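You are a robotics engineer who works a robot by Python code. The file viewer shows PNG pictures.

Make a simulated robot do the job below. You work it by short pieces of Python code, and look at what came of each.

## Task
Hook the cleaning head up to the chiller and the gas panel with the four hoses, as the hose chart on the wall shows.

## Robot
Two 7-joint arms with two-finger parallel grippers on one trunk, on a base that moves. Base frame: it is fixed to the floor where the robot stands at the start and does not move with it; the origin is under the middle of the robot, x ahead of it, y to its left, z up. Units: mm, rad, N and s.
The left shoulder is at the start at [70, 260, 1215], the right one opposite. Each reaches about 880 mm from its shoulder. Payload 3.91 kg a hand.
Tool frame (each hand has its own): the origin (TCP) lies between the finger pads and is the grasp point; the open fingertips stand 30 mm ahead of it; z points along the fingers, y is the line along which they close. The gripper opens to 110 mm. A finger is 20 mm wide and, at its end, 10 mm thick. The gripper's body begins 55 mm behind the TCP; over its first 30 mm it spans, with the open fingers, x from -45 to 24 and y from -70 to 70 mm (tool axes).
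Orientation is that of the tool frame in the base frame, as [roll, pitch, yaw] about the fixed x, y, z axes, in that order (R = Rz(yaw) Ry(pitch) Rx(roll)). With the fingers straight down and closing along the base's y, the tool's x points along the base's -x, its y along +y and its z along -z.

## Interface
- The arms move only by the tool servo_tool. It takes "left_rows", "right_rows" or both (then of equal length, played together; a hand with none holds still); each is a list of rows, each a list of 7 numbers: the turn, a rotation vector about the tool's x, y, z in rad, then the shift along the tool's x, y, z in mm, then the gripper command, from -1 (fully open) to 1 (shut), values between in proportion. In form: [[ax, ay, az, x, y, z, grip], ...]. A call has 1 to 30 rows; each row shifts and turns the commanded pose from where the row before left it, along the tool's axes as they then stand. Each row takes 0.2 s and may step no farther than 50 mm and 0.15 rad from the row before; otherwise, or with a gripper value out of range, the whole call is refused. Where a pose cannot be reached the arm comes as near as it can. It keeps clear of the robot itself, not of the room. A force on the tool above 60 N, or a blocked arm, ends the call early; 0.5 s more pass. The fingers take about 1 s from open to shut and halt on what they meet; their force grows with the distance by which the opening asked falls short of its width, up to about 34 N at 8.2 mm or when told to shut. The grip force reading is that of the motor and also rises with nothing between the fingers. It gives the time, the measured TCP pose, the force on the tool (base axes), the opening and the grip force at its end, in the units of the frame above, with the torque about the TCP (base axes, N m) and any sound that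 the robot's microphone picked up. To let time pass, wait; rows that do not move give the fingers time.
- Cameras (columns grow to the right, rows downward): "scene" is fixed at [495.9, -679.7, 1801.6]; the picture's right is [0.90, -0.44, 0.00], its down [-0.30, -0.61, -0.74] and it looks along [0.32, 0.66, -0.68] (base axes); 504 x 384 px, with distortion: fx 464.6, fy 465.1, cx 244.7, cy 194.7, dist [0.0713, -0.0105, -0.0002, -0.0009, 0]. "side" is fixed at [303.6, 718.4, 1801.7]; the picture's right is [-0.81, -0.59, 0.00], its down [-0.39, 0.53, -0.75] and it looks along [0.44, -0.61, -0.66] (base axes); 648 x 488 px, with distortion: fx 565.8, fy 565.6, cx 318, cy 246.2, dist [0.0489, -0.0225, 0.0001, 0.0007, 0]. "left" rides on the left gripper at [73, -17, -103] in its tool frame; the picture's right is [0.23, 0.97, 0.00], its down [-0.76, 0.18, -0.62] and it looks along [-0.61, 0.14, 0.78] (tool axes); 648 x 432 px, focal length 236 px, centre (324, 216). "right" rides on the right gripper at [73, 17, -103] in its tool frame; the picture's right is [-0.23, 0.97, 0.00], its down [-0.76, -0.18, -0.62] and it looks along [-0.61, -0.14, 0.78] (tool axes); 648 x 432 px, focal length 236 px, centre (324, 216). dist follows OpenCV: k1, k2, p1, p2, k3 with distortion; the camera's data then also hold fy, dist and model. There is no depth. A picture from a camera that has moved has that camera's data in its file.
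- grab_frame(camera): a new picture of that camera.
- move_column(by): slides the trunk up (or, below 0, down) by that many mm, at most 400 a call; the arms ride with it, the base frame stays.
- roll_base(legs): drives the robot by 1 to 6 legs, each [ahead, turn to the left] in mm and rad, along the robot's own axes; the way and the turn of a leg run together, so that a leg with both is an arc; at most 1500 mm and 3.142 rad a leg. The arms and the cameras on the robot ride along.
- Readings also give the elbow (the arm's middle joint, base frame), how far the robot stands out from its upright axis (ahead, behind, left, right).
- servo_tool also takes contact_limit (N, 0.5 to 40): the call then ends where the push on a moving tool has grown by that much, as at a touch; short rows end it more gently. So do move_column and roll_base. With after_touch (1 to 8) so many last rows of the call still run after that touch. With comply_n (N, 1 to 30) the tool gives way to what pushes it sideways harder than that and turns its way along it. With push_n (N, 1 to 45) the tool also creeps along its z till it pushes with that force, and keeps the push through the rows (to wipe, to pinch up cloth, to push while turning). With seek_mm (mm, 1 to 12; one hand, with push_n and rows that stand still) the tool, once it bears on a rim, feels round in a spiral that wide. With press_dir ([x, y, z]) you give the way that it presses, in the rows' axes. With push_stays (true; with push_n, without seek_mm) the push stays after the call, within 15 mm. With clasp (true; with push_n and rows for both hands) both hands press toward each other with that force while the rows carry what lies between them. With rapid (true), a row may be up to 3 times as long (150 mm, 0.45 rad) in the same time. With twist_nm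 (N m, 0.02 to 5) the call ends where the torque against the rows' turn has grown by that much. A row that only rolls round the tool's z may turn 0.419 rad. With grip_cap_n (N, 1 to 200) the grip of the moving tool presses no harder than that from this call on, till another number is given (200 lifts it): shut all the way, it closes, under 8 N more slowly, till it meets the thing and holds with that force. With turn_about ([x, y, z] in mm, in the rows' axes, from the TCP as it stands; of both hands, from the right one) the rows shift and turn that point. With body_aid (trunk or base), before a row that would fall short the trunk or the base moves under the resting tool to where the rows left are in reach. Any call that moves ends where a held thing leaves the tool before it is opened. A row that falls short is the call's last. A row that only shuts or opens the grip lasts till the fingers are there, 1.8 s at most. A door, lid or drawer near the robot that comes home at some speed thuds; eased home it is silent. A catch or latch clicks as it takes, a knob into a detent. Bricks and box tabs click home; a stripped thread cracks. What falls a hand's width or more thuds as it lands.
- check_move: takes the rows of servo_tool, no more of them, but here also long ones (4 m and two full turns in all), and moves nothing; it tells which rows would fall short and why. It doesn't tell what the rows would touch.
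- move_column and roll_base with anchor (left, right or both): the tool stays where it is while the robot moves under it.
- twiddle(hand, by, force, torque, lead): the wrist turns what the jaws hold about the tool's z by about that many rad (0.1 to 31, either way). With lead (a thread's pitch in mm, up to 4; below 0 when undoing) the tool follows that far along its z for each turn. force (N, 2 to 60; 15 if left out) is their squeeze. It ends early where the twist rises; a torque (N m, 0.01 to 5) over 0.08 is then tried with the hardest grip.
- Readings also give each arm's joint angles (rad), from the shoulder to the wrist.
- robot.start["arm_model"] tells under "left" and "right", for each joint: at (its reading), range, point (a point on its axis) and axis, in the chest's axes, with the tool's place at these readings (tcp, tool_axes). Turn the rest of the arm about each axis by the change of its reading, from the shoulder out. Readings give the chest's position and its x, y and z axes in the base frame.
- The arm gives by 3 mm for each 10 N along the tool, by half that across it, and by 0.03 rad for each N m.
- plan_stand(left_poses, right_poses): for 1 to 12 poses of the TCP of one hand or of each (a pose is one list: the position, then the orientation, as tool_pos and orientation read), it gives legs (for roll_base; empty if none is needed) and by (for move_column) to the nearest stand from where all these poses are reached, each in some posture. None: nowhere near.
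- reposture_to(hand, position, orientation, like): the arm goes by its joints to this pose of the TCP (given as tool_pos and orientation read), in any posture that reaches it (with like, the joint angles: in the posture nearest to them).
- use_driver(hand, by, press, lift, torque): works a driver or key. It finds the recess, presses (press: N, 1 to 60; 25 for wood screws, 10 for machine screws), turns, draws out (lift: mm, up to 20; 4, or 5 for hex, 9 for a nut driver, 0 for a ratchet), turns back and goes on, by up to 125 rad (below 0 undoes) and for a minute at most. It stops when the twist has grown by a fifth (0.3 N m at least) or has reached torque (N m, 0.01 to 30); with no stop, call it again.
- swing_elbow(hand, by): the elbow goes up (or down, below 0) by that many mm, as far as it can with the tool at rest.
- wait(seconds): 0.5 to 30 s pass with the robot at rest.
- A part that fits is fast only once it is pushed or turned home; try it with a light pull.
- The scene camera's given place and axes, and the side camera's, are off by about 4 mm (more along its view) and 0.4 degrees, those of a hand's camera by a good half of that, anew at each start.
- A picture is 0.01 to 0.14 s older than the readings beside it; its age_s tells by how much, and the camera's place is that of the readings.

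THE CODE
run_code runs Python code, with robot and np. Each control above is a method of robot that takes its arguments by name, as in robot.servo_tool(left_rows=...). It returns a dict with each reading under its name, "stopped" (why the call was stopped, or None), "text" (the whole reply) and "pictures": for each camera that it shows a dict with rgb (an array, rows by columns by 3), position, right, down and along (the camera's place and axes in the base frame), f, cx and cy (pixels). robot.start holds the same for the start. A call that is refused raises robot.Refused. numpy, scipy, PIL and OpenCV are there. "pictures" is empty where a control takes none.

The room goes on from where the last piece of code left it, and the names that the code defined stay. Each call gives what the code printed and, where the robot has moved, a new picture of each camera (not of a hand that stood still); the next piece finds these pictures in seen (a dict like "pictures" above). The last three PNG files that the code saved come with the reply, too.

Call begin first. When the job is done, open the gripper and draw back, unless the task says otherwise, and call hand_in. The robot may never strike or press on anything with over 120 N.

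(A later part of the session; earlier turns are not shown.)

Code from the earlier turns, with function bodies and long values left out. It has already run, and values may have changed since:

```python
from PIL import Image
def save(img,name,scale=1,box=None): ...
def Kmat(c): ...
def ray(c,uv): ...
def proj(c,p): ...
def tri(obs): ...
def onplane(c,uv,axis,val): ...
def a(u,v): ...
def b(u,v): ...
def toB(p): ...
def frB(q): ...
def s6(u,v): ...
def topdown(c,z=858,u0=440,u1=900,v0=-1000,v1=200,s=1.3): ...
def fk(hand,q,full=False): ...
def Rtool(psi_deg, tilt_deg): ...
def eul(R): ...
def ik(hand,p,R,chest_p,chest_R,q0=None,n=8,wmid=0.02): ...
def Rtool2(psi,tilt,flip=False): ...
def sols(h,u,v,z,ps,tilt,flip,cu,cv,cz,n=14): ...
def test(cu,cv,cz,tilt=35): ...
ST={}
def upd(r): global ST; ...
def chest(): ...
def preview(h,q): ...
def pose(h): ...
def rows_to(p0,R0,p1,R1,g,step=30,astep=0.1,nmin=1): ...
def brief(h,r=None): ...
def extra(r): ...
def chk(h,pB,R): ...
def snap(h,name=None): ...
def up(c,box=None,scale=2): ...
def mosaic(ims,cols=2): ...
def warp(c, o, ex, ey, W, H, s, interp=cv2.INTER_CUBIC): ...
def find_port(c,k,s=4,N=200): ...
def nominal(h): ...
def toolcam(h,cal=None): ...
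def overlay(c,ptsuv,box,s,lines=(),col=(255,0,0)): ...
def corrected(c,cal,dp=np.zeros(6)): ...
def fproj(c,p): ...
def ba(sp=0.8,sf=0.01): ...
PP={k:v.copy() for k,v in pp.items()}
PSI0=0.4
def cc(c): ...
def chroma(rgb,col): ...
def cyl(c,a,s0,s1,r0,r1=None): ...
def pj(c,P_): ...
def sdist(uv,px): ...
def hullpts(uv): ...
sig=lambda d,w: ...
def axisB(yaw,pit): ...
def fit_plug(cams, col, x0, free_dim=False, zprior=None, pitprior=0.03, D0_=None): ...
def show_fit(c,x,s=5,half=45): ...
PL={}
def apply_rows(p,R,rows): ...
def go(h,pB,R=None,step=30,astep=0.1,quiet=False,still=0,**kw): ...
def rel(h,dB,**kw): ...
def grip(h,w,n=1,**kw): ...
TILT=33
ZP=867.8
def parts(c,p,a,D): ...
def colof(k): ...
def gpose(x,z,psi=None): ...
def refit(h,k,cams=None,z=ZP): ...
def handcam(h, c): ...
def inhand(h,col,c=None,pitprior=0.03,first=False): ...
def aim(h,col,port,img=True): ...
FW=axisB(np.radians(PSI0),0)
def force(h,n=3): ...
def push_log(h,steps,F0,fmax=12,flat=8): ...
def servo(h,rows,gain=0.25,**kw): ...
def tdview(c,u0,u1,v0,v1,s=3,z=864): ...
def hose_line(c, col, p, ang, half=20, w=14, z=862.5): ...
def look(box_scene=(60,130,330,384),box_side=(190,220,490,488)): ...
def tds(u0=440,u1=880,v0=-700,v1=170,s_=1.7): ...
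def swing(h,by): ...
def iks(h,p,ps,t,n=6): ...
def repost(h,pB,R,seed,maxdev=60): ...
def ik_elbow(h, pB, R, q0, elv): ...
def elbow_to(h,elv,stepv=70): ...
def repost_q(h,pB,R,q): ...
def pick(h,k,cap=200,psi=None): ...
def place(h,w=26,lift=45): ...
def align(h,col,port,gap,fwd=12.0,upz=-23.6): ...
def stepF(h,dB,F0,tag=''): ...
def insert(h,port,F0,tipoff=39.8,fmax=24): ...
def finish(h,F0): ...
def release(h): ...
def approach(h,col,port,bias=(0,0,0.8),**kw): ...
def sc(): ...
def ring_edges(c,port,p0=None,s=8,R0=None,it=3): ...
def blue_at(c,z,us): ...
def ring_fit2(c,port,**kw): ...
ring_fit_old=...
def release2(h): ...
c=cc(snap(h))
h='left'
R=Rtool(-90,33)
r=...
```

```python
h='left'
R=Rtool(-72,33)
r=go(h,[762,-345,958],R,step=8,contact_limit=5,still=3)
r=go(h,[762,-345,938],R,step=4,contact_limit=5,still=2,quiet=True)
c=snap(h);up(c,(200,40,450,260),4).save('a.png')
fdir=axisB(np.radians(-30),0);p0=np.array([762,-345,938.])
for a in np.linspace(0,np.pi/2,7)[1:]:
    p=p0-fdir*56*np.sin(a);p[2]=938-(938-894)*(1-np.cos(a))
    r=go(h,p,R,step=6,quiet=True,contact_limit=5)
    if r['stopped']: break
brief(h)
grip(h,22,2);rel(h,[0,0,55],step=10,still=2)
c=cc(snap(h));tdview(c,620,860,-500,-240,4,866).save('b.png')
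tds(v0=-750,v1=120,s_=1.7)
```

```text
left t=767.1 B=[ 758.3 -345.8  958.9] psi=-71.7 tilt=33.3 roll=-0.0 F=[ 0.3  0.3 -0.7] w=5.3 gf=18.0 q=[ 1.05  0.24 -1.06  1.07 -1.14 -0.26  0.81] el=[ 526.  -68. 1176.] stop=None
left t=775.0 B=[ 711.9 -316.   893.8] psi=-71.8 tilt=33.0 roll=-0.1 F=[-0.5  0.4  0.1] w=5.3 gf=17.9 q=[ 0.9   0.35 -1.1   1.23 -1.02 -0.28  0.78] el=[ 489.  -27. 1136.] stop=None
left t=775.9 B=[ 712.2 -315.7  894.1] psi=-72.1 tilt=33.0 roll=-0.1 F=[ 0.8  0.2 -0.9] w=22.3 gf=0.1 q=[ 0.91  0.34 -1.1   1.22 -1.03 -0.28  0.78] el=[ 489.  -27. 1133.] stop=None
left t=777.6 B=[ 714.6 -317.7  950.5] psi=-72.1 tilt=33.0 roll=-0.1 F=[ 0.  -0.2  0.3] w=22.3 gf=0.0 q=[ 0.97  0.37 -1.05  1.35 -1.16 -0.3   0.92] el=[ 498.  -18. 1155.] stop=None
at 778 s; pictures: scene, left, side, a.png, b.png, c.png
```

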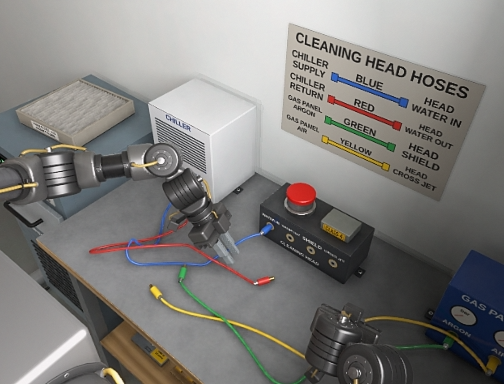

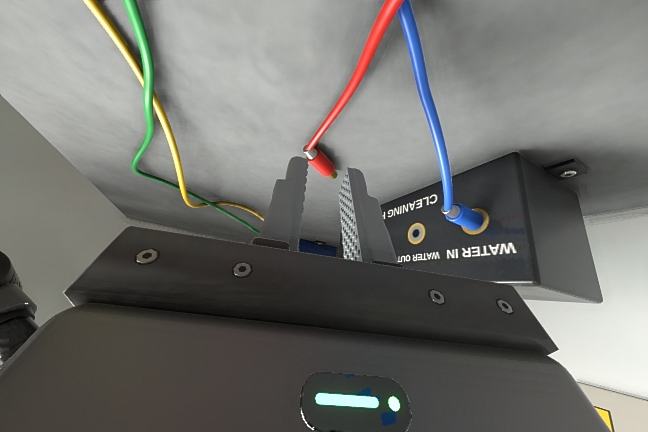

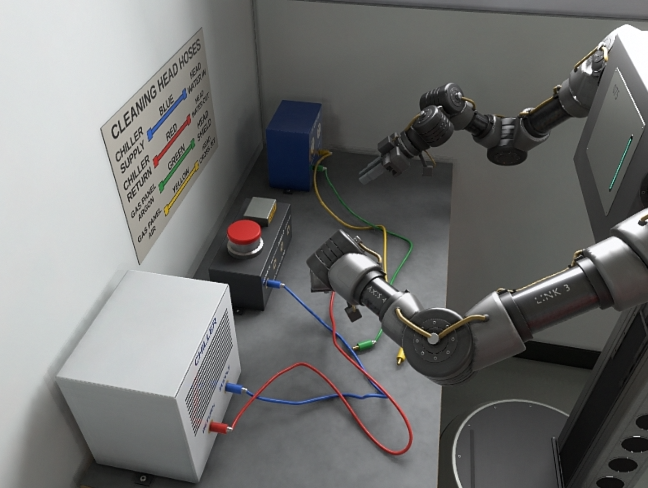

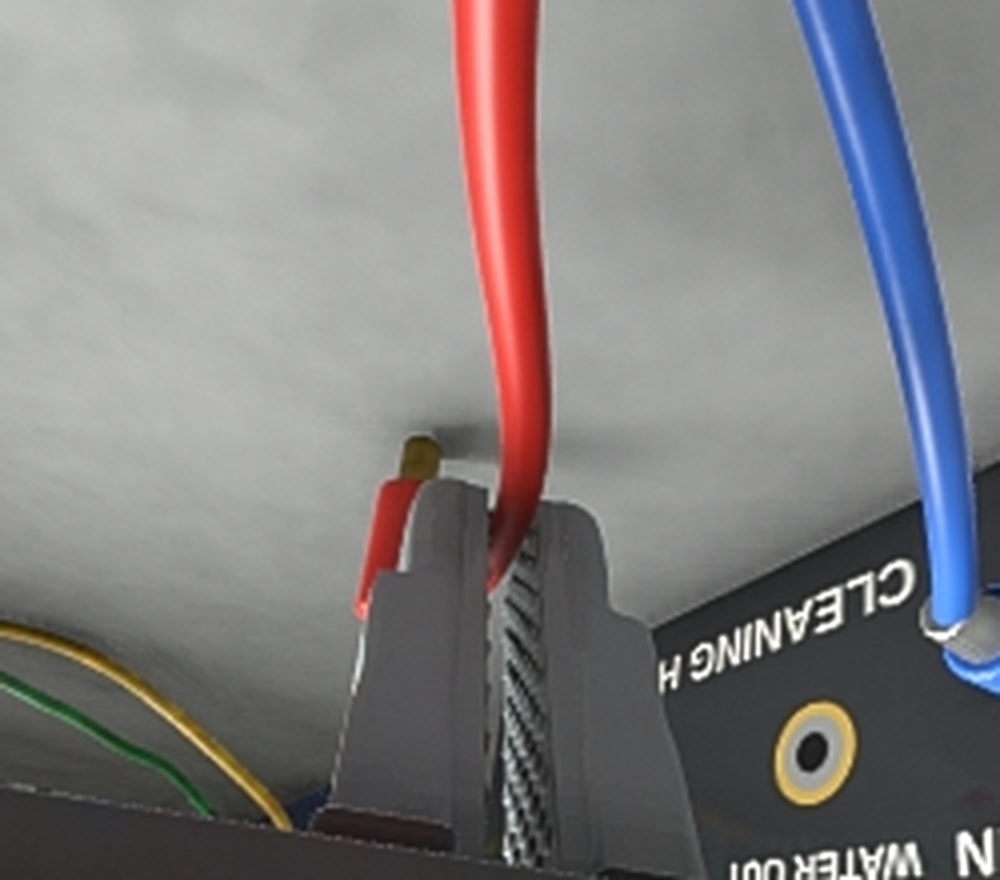

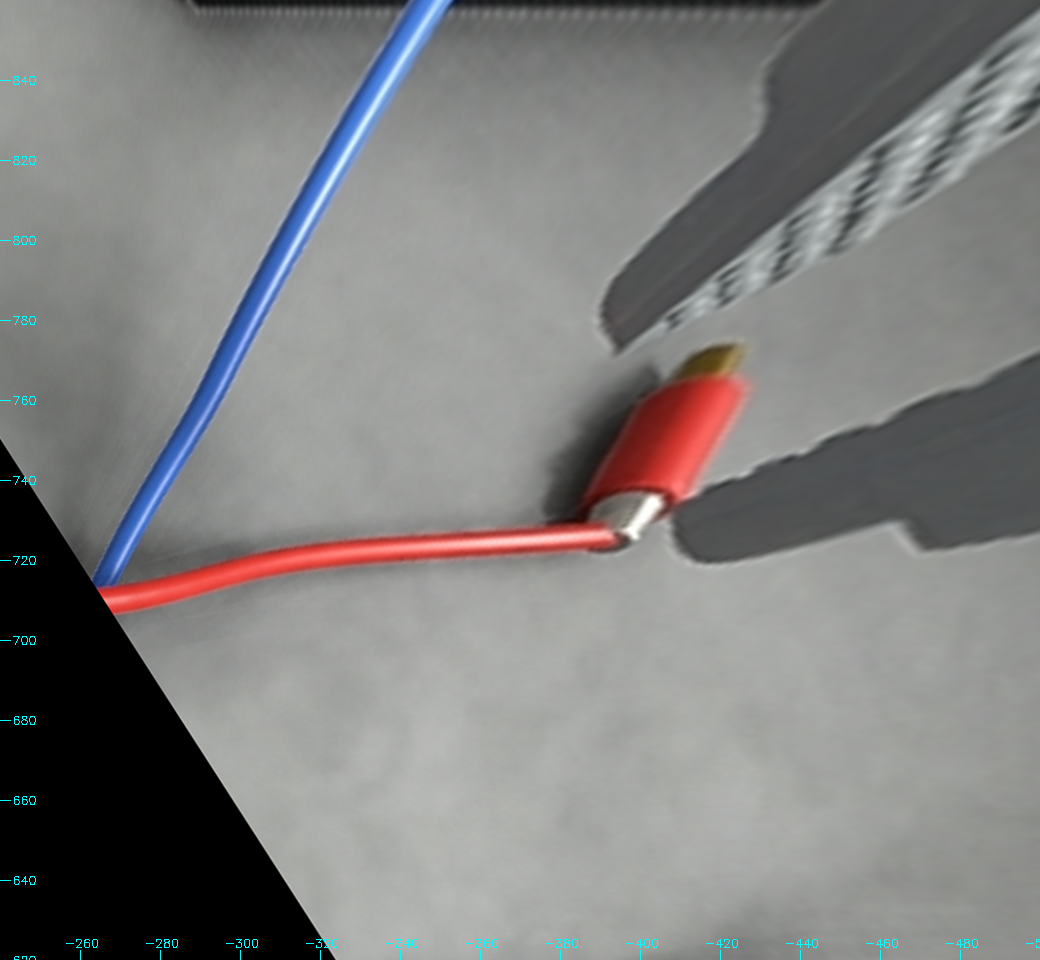

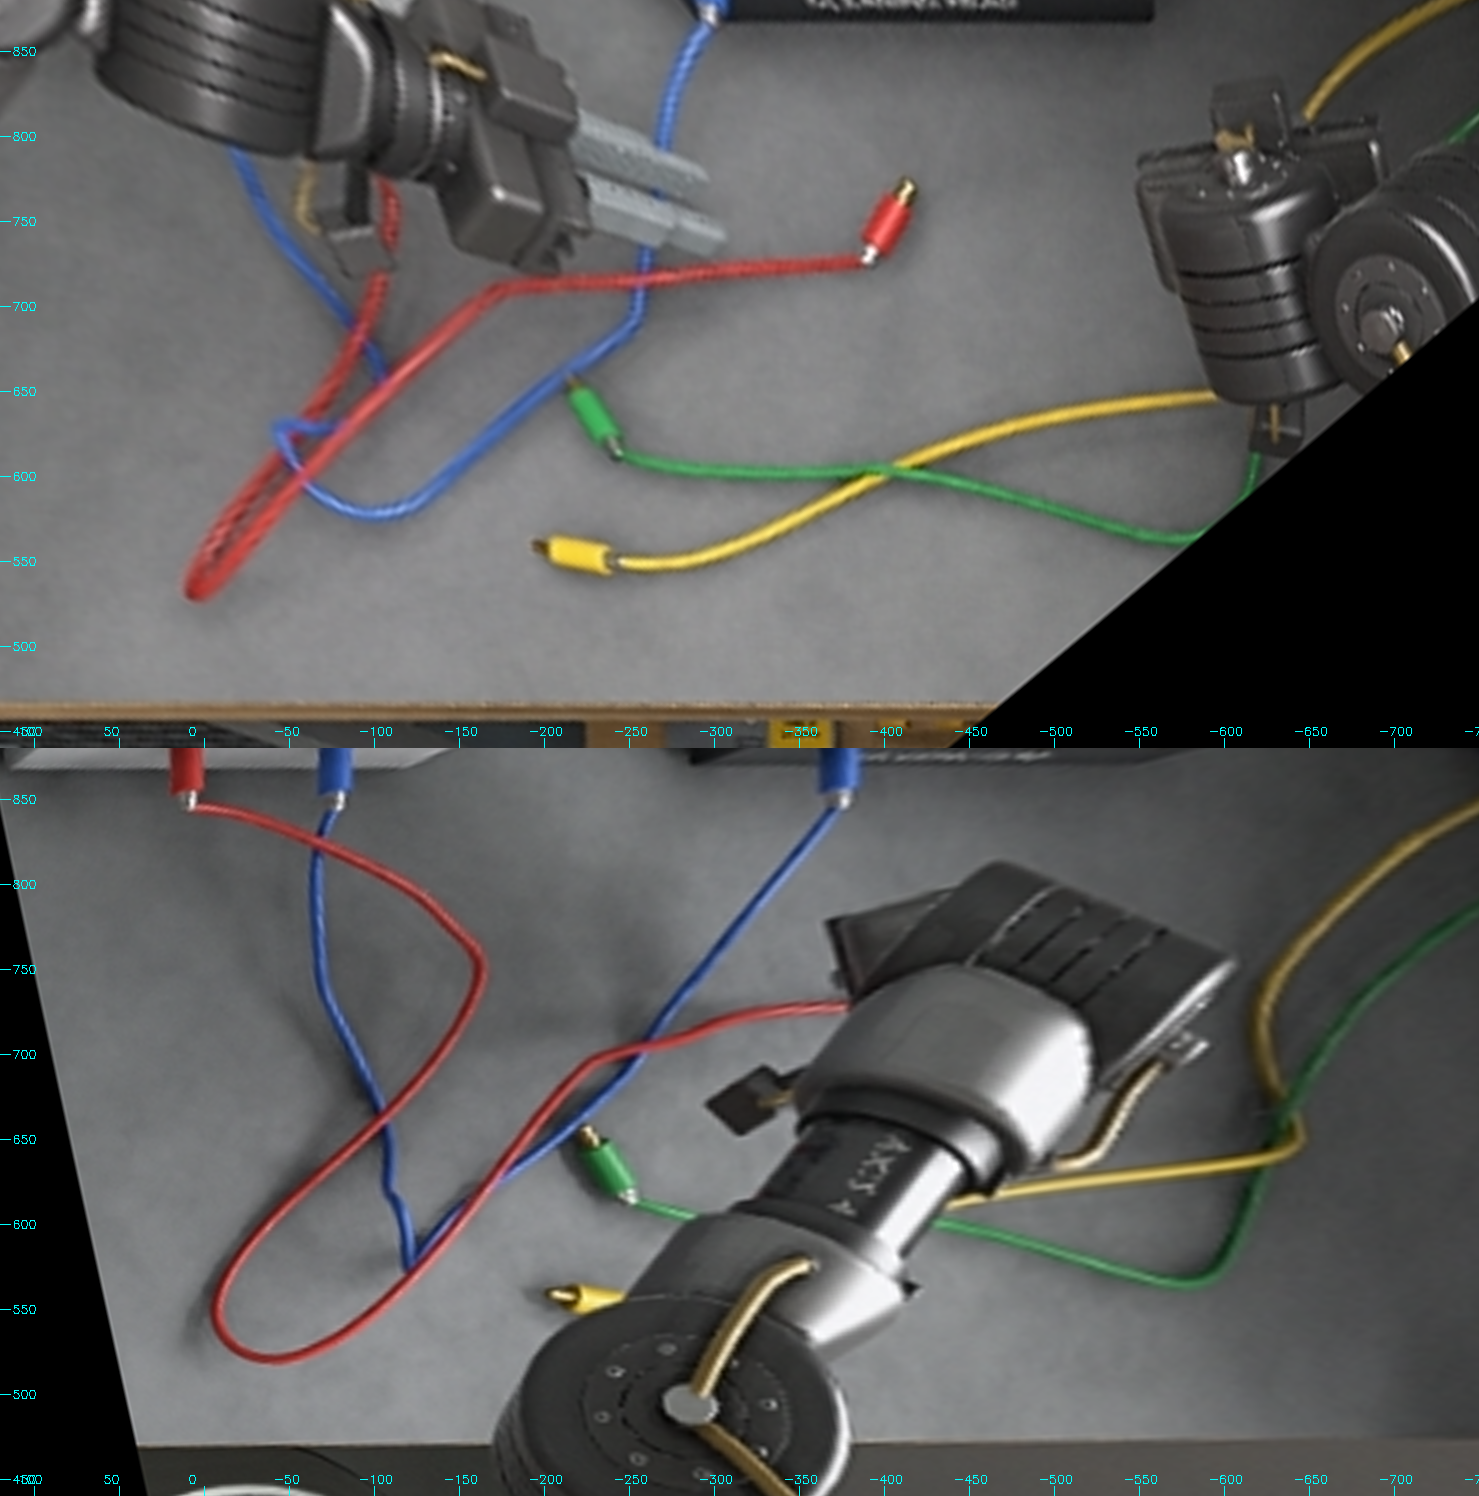

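```python
h='left'
PL['redB']=np.r_[747,-403,ZP,np.radians(-22),0]
grip(h,26,1)
go(h,*gpose(PL['redB'],950),step=15,astep=0.08,still=2)
c,x=refit(h,'redB');ims=[show_fit(c,x,6,60)]
go(h,*gpose(PL['redB'],918),step=12,still=3)
c,x=refit(h,'redB');ims.append(show_fit(c,x,6,60));mosaic(ims).save('a.png')
```

```text
left t=778.2 B=[ 714.8 -317.7  950.3] psi=-72.1 tilt=33.0 roll=-0.1 F=[ 0.5  0.4 -0.1] w=26.3 gf=0.1 q=[ 0.97  0.37 -1.05  1.34 -1.16 -0.3   0.92] el=[ 500.  -20. 1156.] stop=None
left t=781.1 B=[ 735.7 -397.6  948.6] psi=-22.1 tilt=33.0 roll=0.4 F=[-0.3 -0.5 -0.9] w=26.3 gf=0.0 q=[ 0.87  0.1  -1.01  1.36 -1.   -1.03  1.64] el=[ 494. -117. 1117.] stop=None
redB [ 747.389 -404.922  867.8  ] [-30.029   0.109]
left t=782.3 B=[ 737.2 -400.4  919.2] psi=-29.7 tilt=33.2 roll=0.2 F=[-0.3  0.3 -0.5] w=26.3 gf=0.0 q=[ 0.88  0.14 -1.12  1.31 -0.85 -0.87  1.46] el=[ 493. -105. 1118.] stop=None
redB [ 745.211 -404.021  867.798] [-30.128  -0.199]
at 782 s; pictures: scene, left, side, a.png
```

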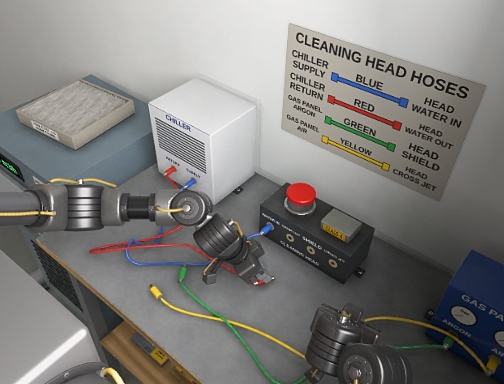

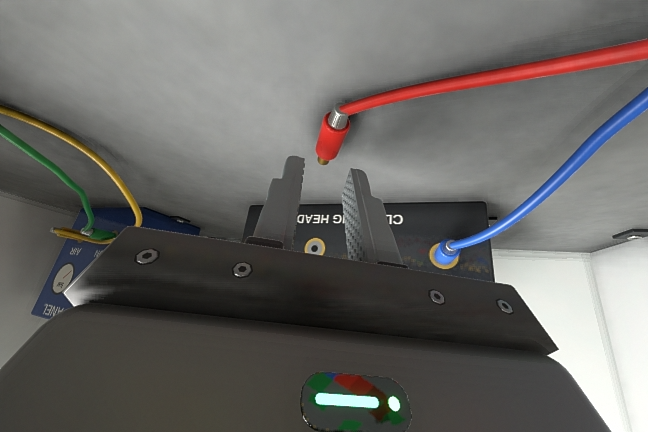

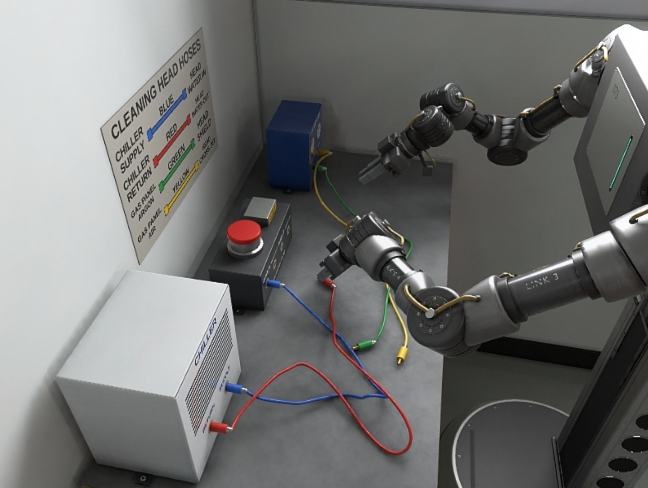

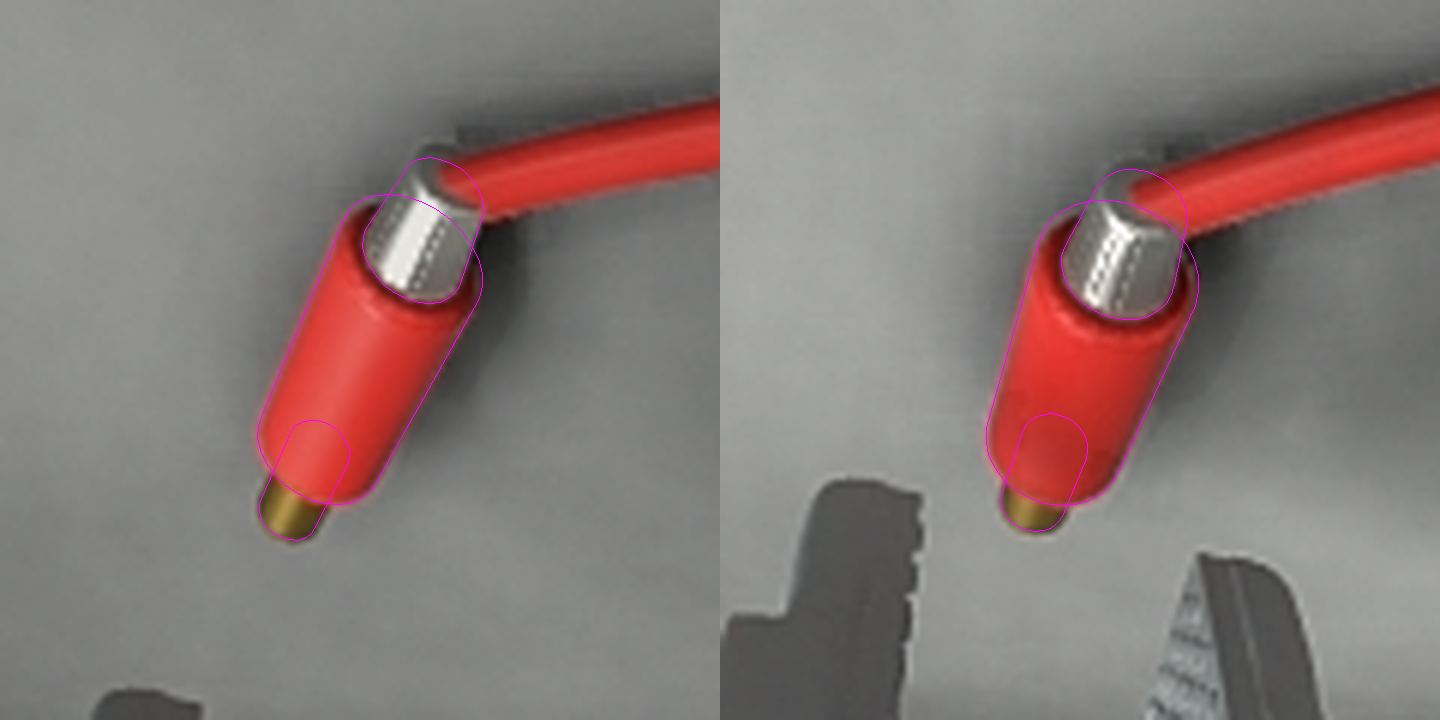

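```python
h='left'
ok=pick(h,'redB');print(ok)
if ok:
    rel(h,[0,0,35],step=6,still=1,contact_limit=6)
    r=go(h,[805,PP['h2'][1],938],Rtool(PSI0,TILT),step=10,astep=0.06,contact_limit=6,still=3)
    c,x=inhand(h,'red');show_fit(c,x,7,50).save('b.png')
    P,im=ring_edges(c,'h2',R0=10.9);Image.fromarray(im).save('a.png')
    P,im=ring_edges(c,'h3');
```

```text
left t=785.0 B=[ 733.4 -396.9  891.9] psi=-30.2 tilt=32.8 roll=0.0 F=[ 0.3 -0.8  0.2] w=26.3 gf=0.2 q=[ 0.85  0.15 -1.16  1.26 -0.75 -0.83  1.39] el=[ 485. -102. 1109.] stop=None
left t=786.0 B=[ 733.5 -397.1  891.7] psi=-30.1 tilt=32.8 roll=0.1 F=[0.7 0.5 1. ] w=14.6 gf=34.0 q=[ 0.85  0.15 -1.16  1.26 -0.75 -0.83  1.39] el=[ 487. -101. 1109.] stop=None
True
left t=787.8 B=[ 735.8 -398.1  925.3] psi=-30.2 tilt=32.8 roll=0.1 F=[ 0.4 -0.8  0.3] w=14.6 gf=34.7 q=[ 0.87  0.14 -1.09  1.33 -0.9  -0.88  1.47] el=[ 494. -102. 1117.] stop=None
left t=791.5 B=[ 802.8 -390.8  937. ] psi=0.5 tilt=33.0 roll=-0.0 F=[-0.  -0.5  0.2] w=14.6 gf=34.2 q=[ 0.94 -0.03 -1.02  0.99 -0.72 -1.11  1.66] el=[ 509. -169. 1141.] stop=None
in hand: fwd 14.9 lat 0.7 up -23.7 dyaw 2.3 pitch 1.3
h2 [ 869.628 -394.228  914.212] R 10.9 n 40
h3 [ 870.063 -456.968  914.534] R 10.43 n 90
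at 792 s; pictures: scene, left, side, b.png, a.png
```

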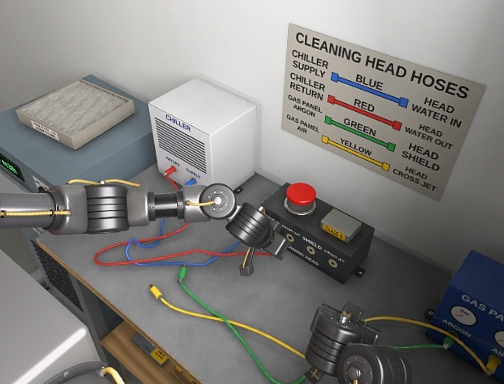

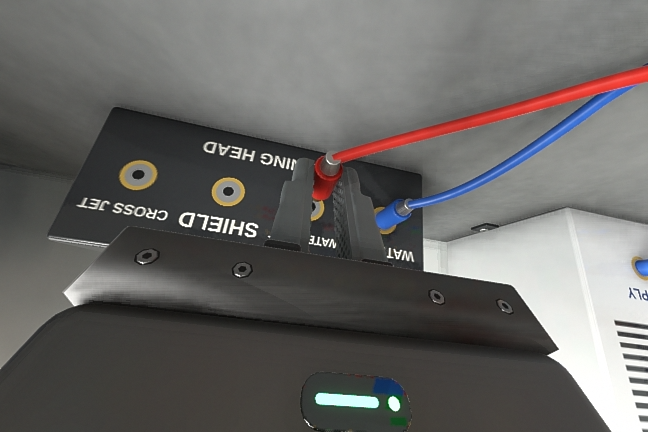

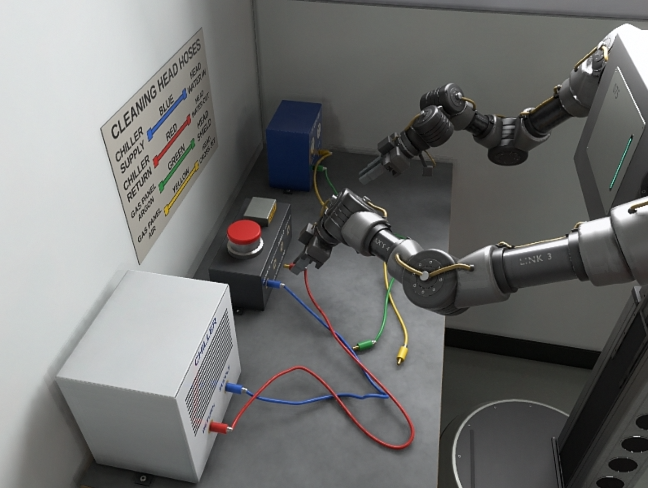

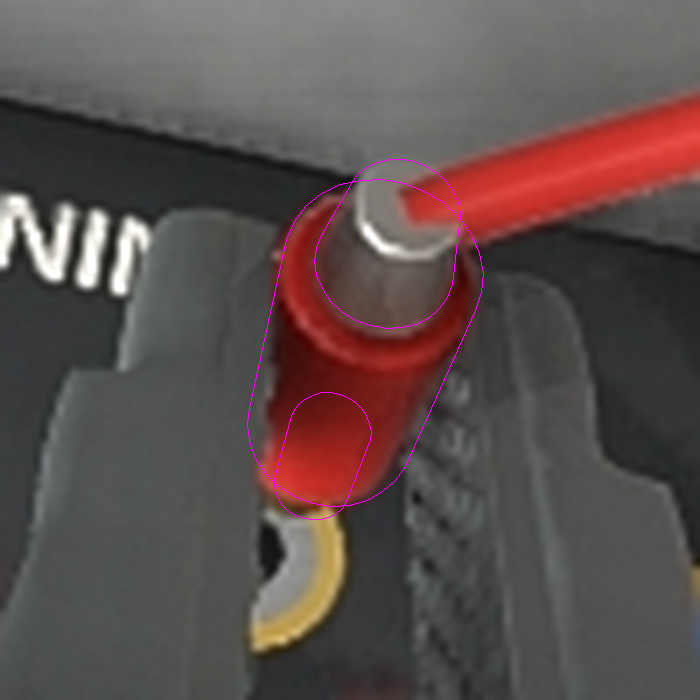

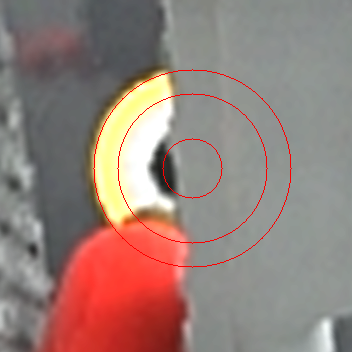

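```python
def ring_fit2(c,port,**kw):
    R0={'argon':10.15,'air':10.15,'h3':10.4,'h4':10.4}.get(port,10.6)
    P0,_=ring_fit_old(c,port);print('  template',P0)
    try:
        return ring_edges(c,port,p0=[PP[port][1]-P0[1],PP[port][2]-P0[2]],R0=R0)
    except Exception as e:
        print('edge fit failed',e);return ring_fit_old(c,port)
ring_fit=ring_fit2
h='left'
d=approach(h,'red','h2',fwd=13.5,bias=(0,0,0.8))
print(d);brief(h)
```

```text
template [ 869.628 -393.667  914.585]
h2 [ 869.628 -393.918  914.286] R 10.6 n 37
port seen [ 869.628 -393.918  914.286] tip [ 845.687 -391.536  914.15 ] d [23.942 -2.453  0.136]
  template [ 869.628 -392.667  914.785]
h2 [ 869.628 -393.061  914.807] R 10.6 n 31
port seen [ 869.628 -393.061  914.807] tip [ 859.628 -393.988  915.086] d [10.     0.885 -0.278]
  template [ 869.628 -392.467  914.585]
h2 [ 869.628 -392.719  914.412] R 10.6 n 26
port seen [ 869.628 -392.719  914.412] tip [ 863.628 -393.103  915.607] d [ 6.     0.342 -1.196]
[-0.     0.342 -0.396]
left t=794.3 B=[ 821.3 -393.9  938.8] psi=0.5 tilt=33.0 roll=-0.0 F=[-0.7 -0.3  0.2] w=14.6 gf=34.0 q=[ 0.98 -0.07 -1.03  0.88 -0.68 -1.05  1.61] el=[ 515. -184. 1155.] stop=None
at 794 s; pictures: scene, left, side, a.png
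```

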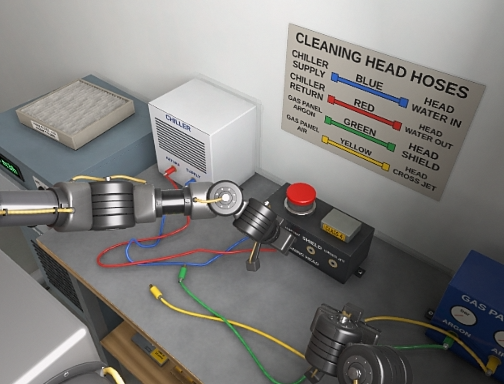

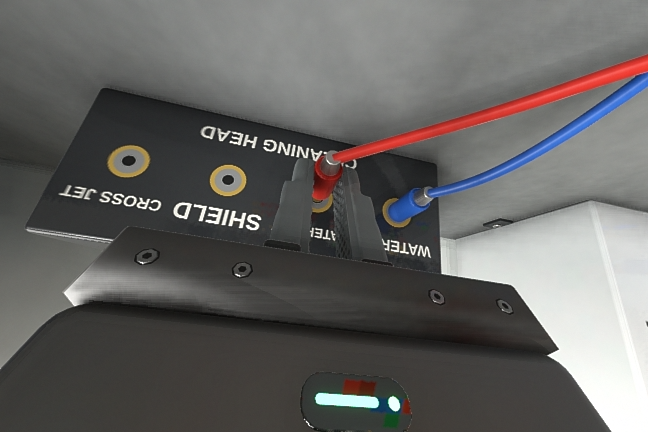

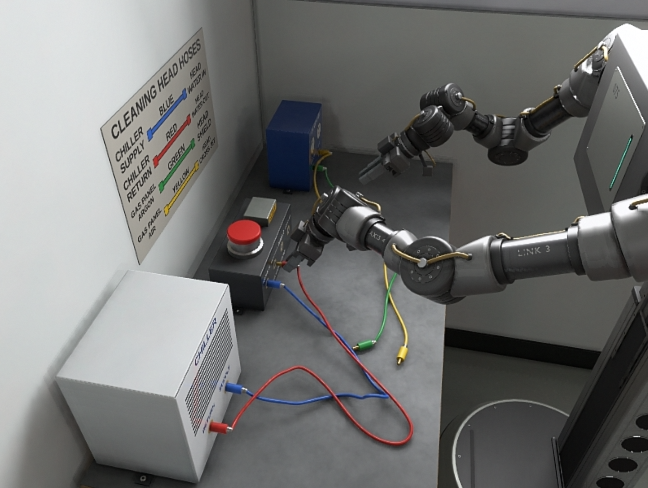

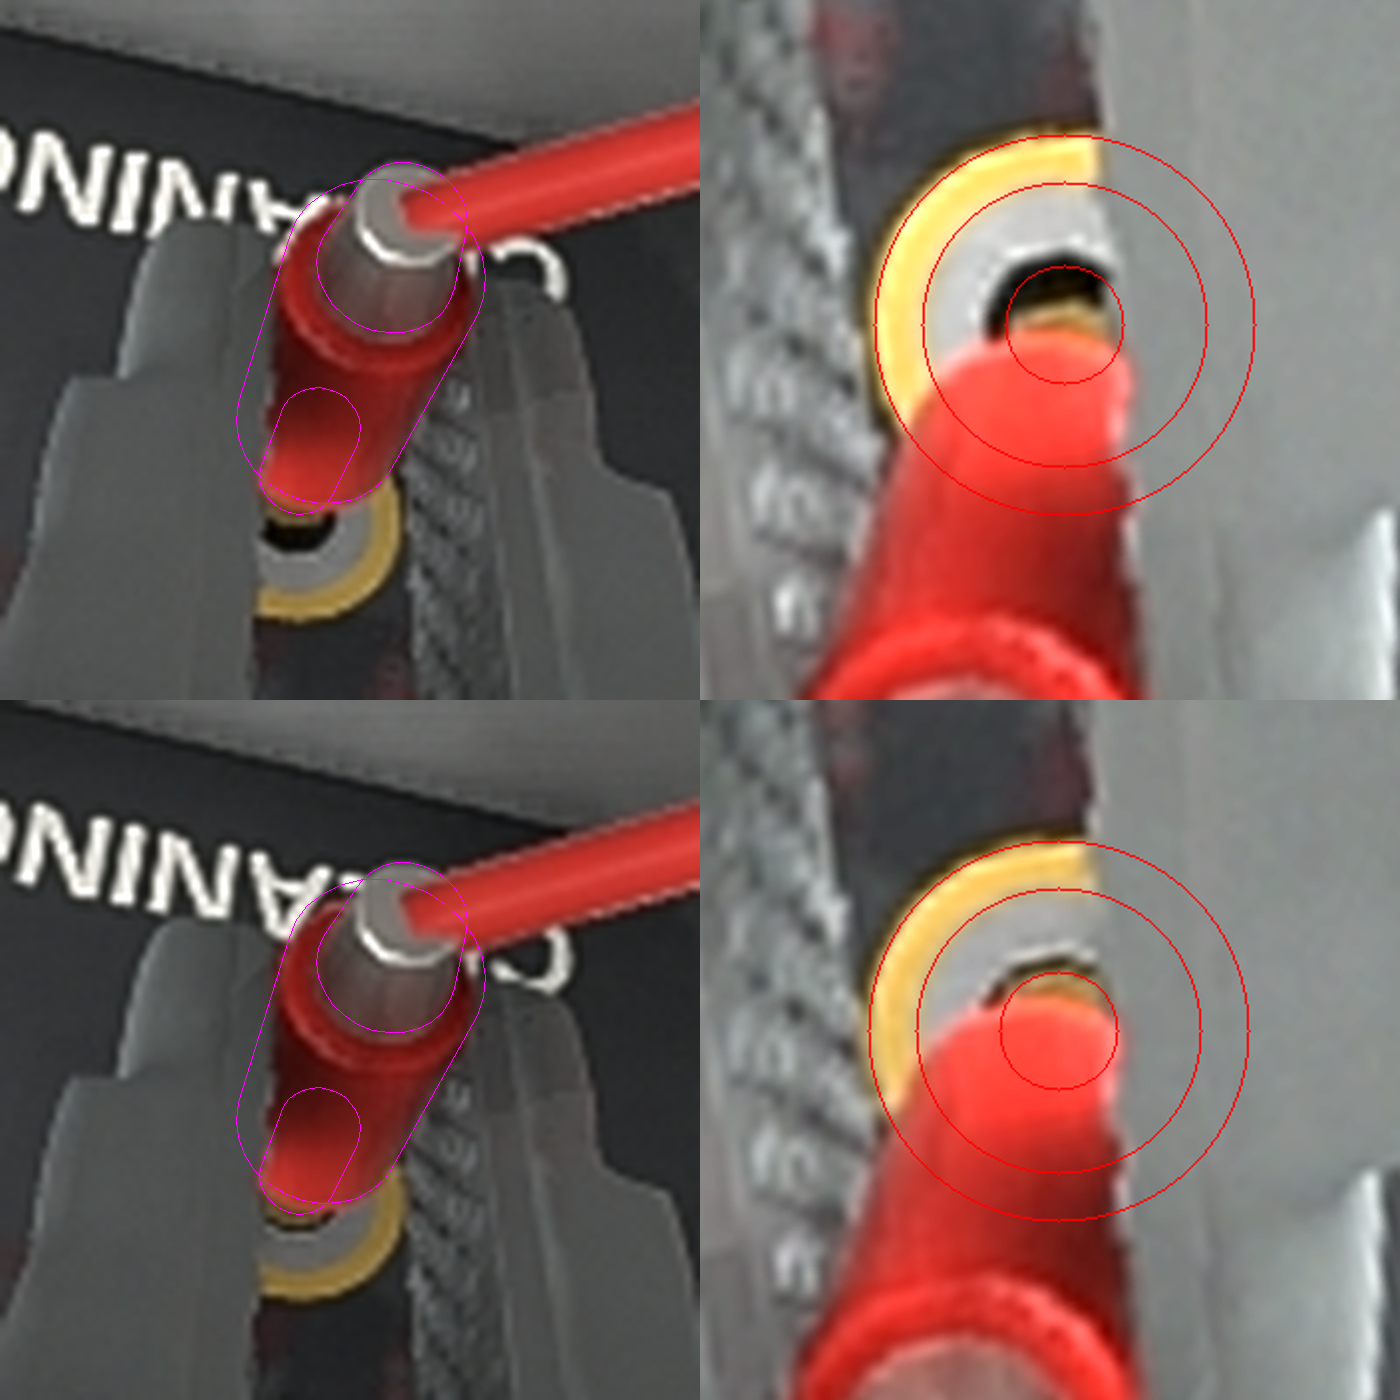

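```python
h='left'
rel(h,[0,0.5,-0.5],step=2,still=3,gain=0,quiet=True)
F0=force(h,6);print(F0)
ok=insert(h,'h2',F0,tipoff=41.3)
if ok: held=finish(h,F0)
c=snap(h);up(c,(230,110,420,270),5).save('a.png')
```

```text
[-0.122 -0.274  0.2  ]
0 cmd [ 823.9 -392.9  938.7] meas [ 824.5 -392.3  937.8] F [-0.2  0.8 -0.1] w 14.6
1 cmd [ 825.4 -392.9  938.7] meas [ 826.1 -394.3  938.1] F [-0.7  0.4 -0.6] w 14.6
2 cmd [ 826.9 -392.9  938.7] meas [ 826.5 -393.2  939.5] F [-0.4  1.4 -1. ] w 14.6
3 cmd [ 828.4 -392.8  938.7] meas [ 827.  -392.8  937.4] F [-2.4  0.2 -1.6] w 14.6
4 cmd [ 829.9 -392.8  938.5] meas [ 829.  -392.8  937.9] F [-2.6  0.4 -2.9] w 14.6
5 cmd [ 831.4 -392.8  938. ] meas [ 829.  -393.4  937.6] F [-4.5 -0.1 -1.2] w 14.6
6 cmd [ 832.9 -392.8  938. ] meas [ 831.  -394.1  938.6] F [-5.7 -0.6 -1.4] w 14.6
7 cmd [ 834.4 -392.8  938. ] meas [ 833.4 -393.3  939. ] F [-4.4  1.  -1.4] w 14.6
8 cmd [ 835.9 -392.8  938. ] meas [ 832.9 -393.3  938.3] F [-5.9  2.8 -1. ] w 14.6
9 cmd [ 837.4 -392.4  938. ] meas [ 834.6 -393.4  938.4] F [-9.   2.6 -2.1] w 14.6
10 cmd [ 838.9 -392.   937.7] meas [ 835.  -393.2  938.3] F [-9.4  2.2  0.1] w 14.6
11 cmd [ 840.4 -391.6  937.7] meas [ 834.  -393.7  938.2] F [-12.1   0.4  -0.1] w 14.6
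12 cmd [ 841.9 -391.6  937.7] meas [ 836.  -393.   937.7] F [-15.6   1.    0.4] w 14.6
13 cmd [ 843.4 -391.6  937.7] meas [ 838.  -392.5  938.1] F [-10.9   0.8   0.5] w 14.6
  >> heard: snap
14 cmd [ 844.9 -391.6  937.7] meas [ 839.8 -393.1  938.1] F [-11.9   1.5  -1.6] w 14.6
SNAP at depth 11.5
seat cmd [ 846.1 -391.6  937.7] meas [ 840.4 -393.   938.1] F [-14.3   1.4  -0.9] w 14.6
seat cmd [ 847.3 -391.6  937.7] meas [ 840.4 -393.   938.1] F [-17.    0.6  -0.2] w 14.6
ease cmd [ 840.5 -391.6  937.7] meas [ 840.3 -393.   937.8] F [-1.5 -1.5 -1.6] w 14.6
pull cmd [ 839.  -391.6  937.7] meas [ 840.1 -392.9  937.6] F [ 1.8 -2.3  1. ] w 14.6
pull cmd [ 837.5 -391.6  937.7] meas [ 840.1 -393.   937.6] F [ 3.5 -2.1 -1.8] w 14.6
pull cmd [ 836.  -391.6  937.7] meas [ 839.1 -392.7  937.6] F [ 7.5 -4.5 -1.5] w 14.6
held True
neutral cmd [ 838.5 -391.6  937.7] meas [ 839.2 -392.7  937.7] F [ 3.  -3.2 -0.5] w 14.6
at 823 s; pictures: scene, left, side, a.png
```

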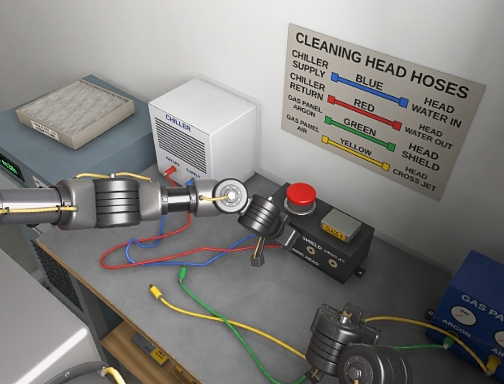

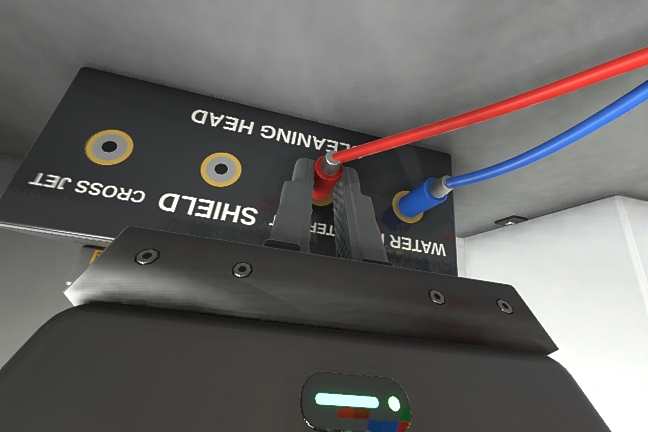

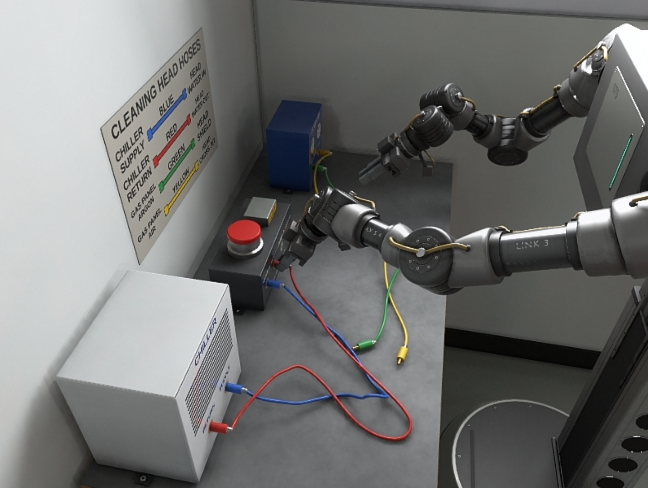

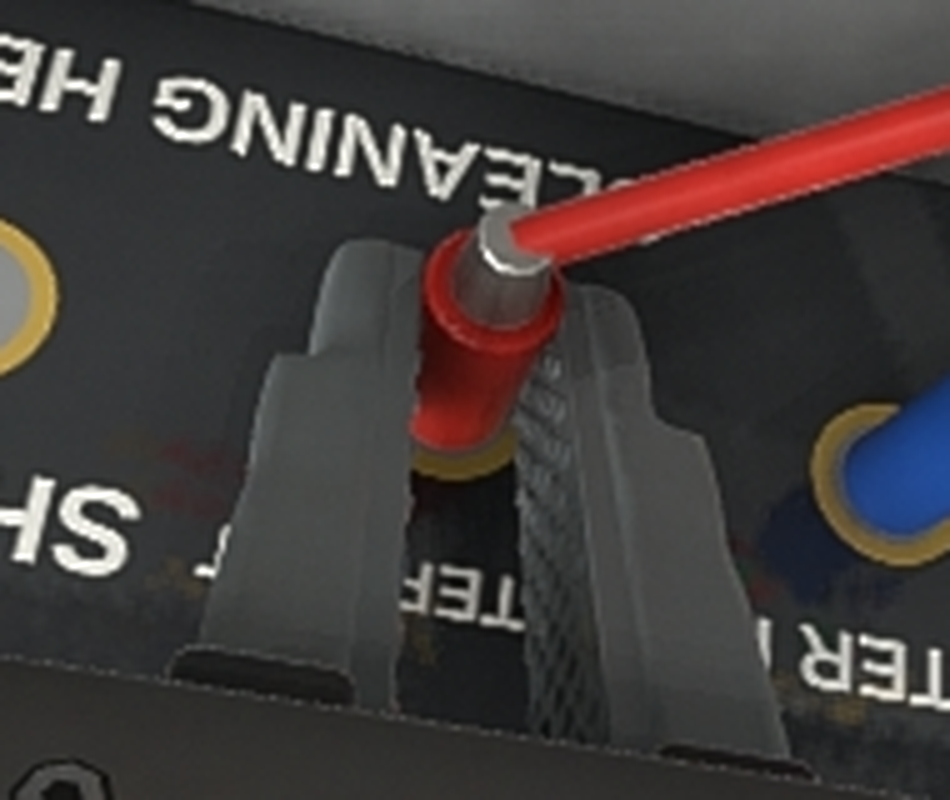

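```python
h='left'
stepF(h,FW*1.5+[0,-0.8,0],F0,'neutral')
c=release2(h);up(c,(150,60,480,280),4).save('a.png')
go(h,[740,-300,1025],Rtool(-5,47),step=20,still=1)
swing(h,-50)
go(h,[715,-100,1045],Rtool(-5,50),step=25,still=1)
go(h,[715,20,1050],Rtool(-5,50),step=25,still=1)
h='right'
go(h,[660,-420,1000],Rtool(25,42),step=25,still=1)
PL['gA']=np.r_[637,-230,ZP,np.radians(35),0]
grip(h,26,1)
go(h,*gpose(PL['gA'],955),step=20,still=2)
c,x=refit(h,'gA');show_fit(c,x,6,70).save('b.png')
tdview(c,540,740,-400,-100,3.5,865).save('c.png')
```

```text
neutral cmd [ 840.  -392.4  937.7] meas [ 839.1 -392.9  937.7] F [-0.5  0.   1.9] w 14.6
left t=824.7 B=[ 839.6 -392.3  936.5] psi=0.6 tilt=33.1 roll=-0.0 F=[ 0.6 -0.1  0.4] w=25.5 gf=0.0 q=[ 1.02 -0.11 -1.04  0.75 -0.61 -0.97  1.54] el=[ 521. -197. 1167.] stop=None
left t=827.6 B=[ 792.3 -393.5  982.7] psi=0.6 tilt=33.1 roll=-0.0 F=[-0.1  0.3 -1. ] w=25.5 gf=0.1 q=[ 0.93 -0.04 -0.87  1.12 -0.93 -1.26  1.75] el=[ 507. -170. 1141.] stop=None
left t=829.5 B=[ 739.  -300.8 1023.2] psi=-5.3 tilt=46.9 roll=-0.2 F=[-0.5  0.9 -0.2] w=25.5 gf=0.1 q=[ 0.78  0.29 -0.85  1.75 -1.03 -1.33  1.83] el=[ 467.  -43. 1100.] stop=None
left t=830.6 B=[ 739.3 -300.6 1023.5] psi=-5.3 tilt=46.8 roll=-0.2 F=[-0.6 -0.4 -0.3] w=25.5 gf=0.0 q=[ 0.61  0.23 -0.7   1.79 -0.63 -1.4   1.29] el=[ 426.  -62. 1057.] stop=None
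left t=833.3 B=[ 714.1 -100.7 1044.1] psi=-4.9 tilt=50.1 roll=0.1 F=[-1.2 -0.1 -0.8] w=25.5 gf=0.1 q=[ 0.4   0.22  0.18  1.96 -1.44 -1.22  1.29] el=[ 364.  -47. 1022.] stop=None
left t=834.9 B=[ 716.1   19.2 1051.1] psi=-5.0 tilt=50.0 roll=0.1 F=[ 0.6 -0.1  0.9] w=25.5 gf=0.1 q=[ 0.36  0.65  0.07  1.86 -1.19 -0.84  1.32] el=[ 323.   98. 1082.] stop=None
right t=837.5 B=[ 658.5 -420.9 1001.9] psi=24.8 tilt=41.8 roll=-0.2 F=[ 0.5 -0.   0.2] w=14.9 gf=0.0 q=[ 0.89  0.3  -1.12  1.89 -1.28 -1.13  2.15] el=[ 501. -735. 1129.] stop=None
right t=838.1 B=[ 658.8 -420.6 1001.8] psi=24.8 tilt=41.8 roll=-0.2 F=[-0.2  0.4  0.1] w=26.1 gf=0.0 q=[ 0.89  0.3  -1.12  1.89 -1.28 -1.13  2.14] el=[ 501. -735. 1129.] stop=None
right t=840.8 B=[ 625.4 -237.4  956. ] psi=35.1 tilt=33.2 roll=0.2 F=[-0.2  0.5  0.4] w=26.1 gf=0.0 q=[ 0.93 -0.13 -1.28  1.39 -1.08 -1.05  1.9 ] el=[ 503. -574. 1135.] stop=None
gA [ 632.282 -237.028  867.798] [32.631 -0.195]
at 841 s; pictures: scene, right, left, side, a.png, b.png, c.png
```

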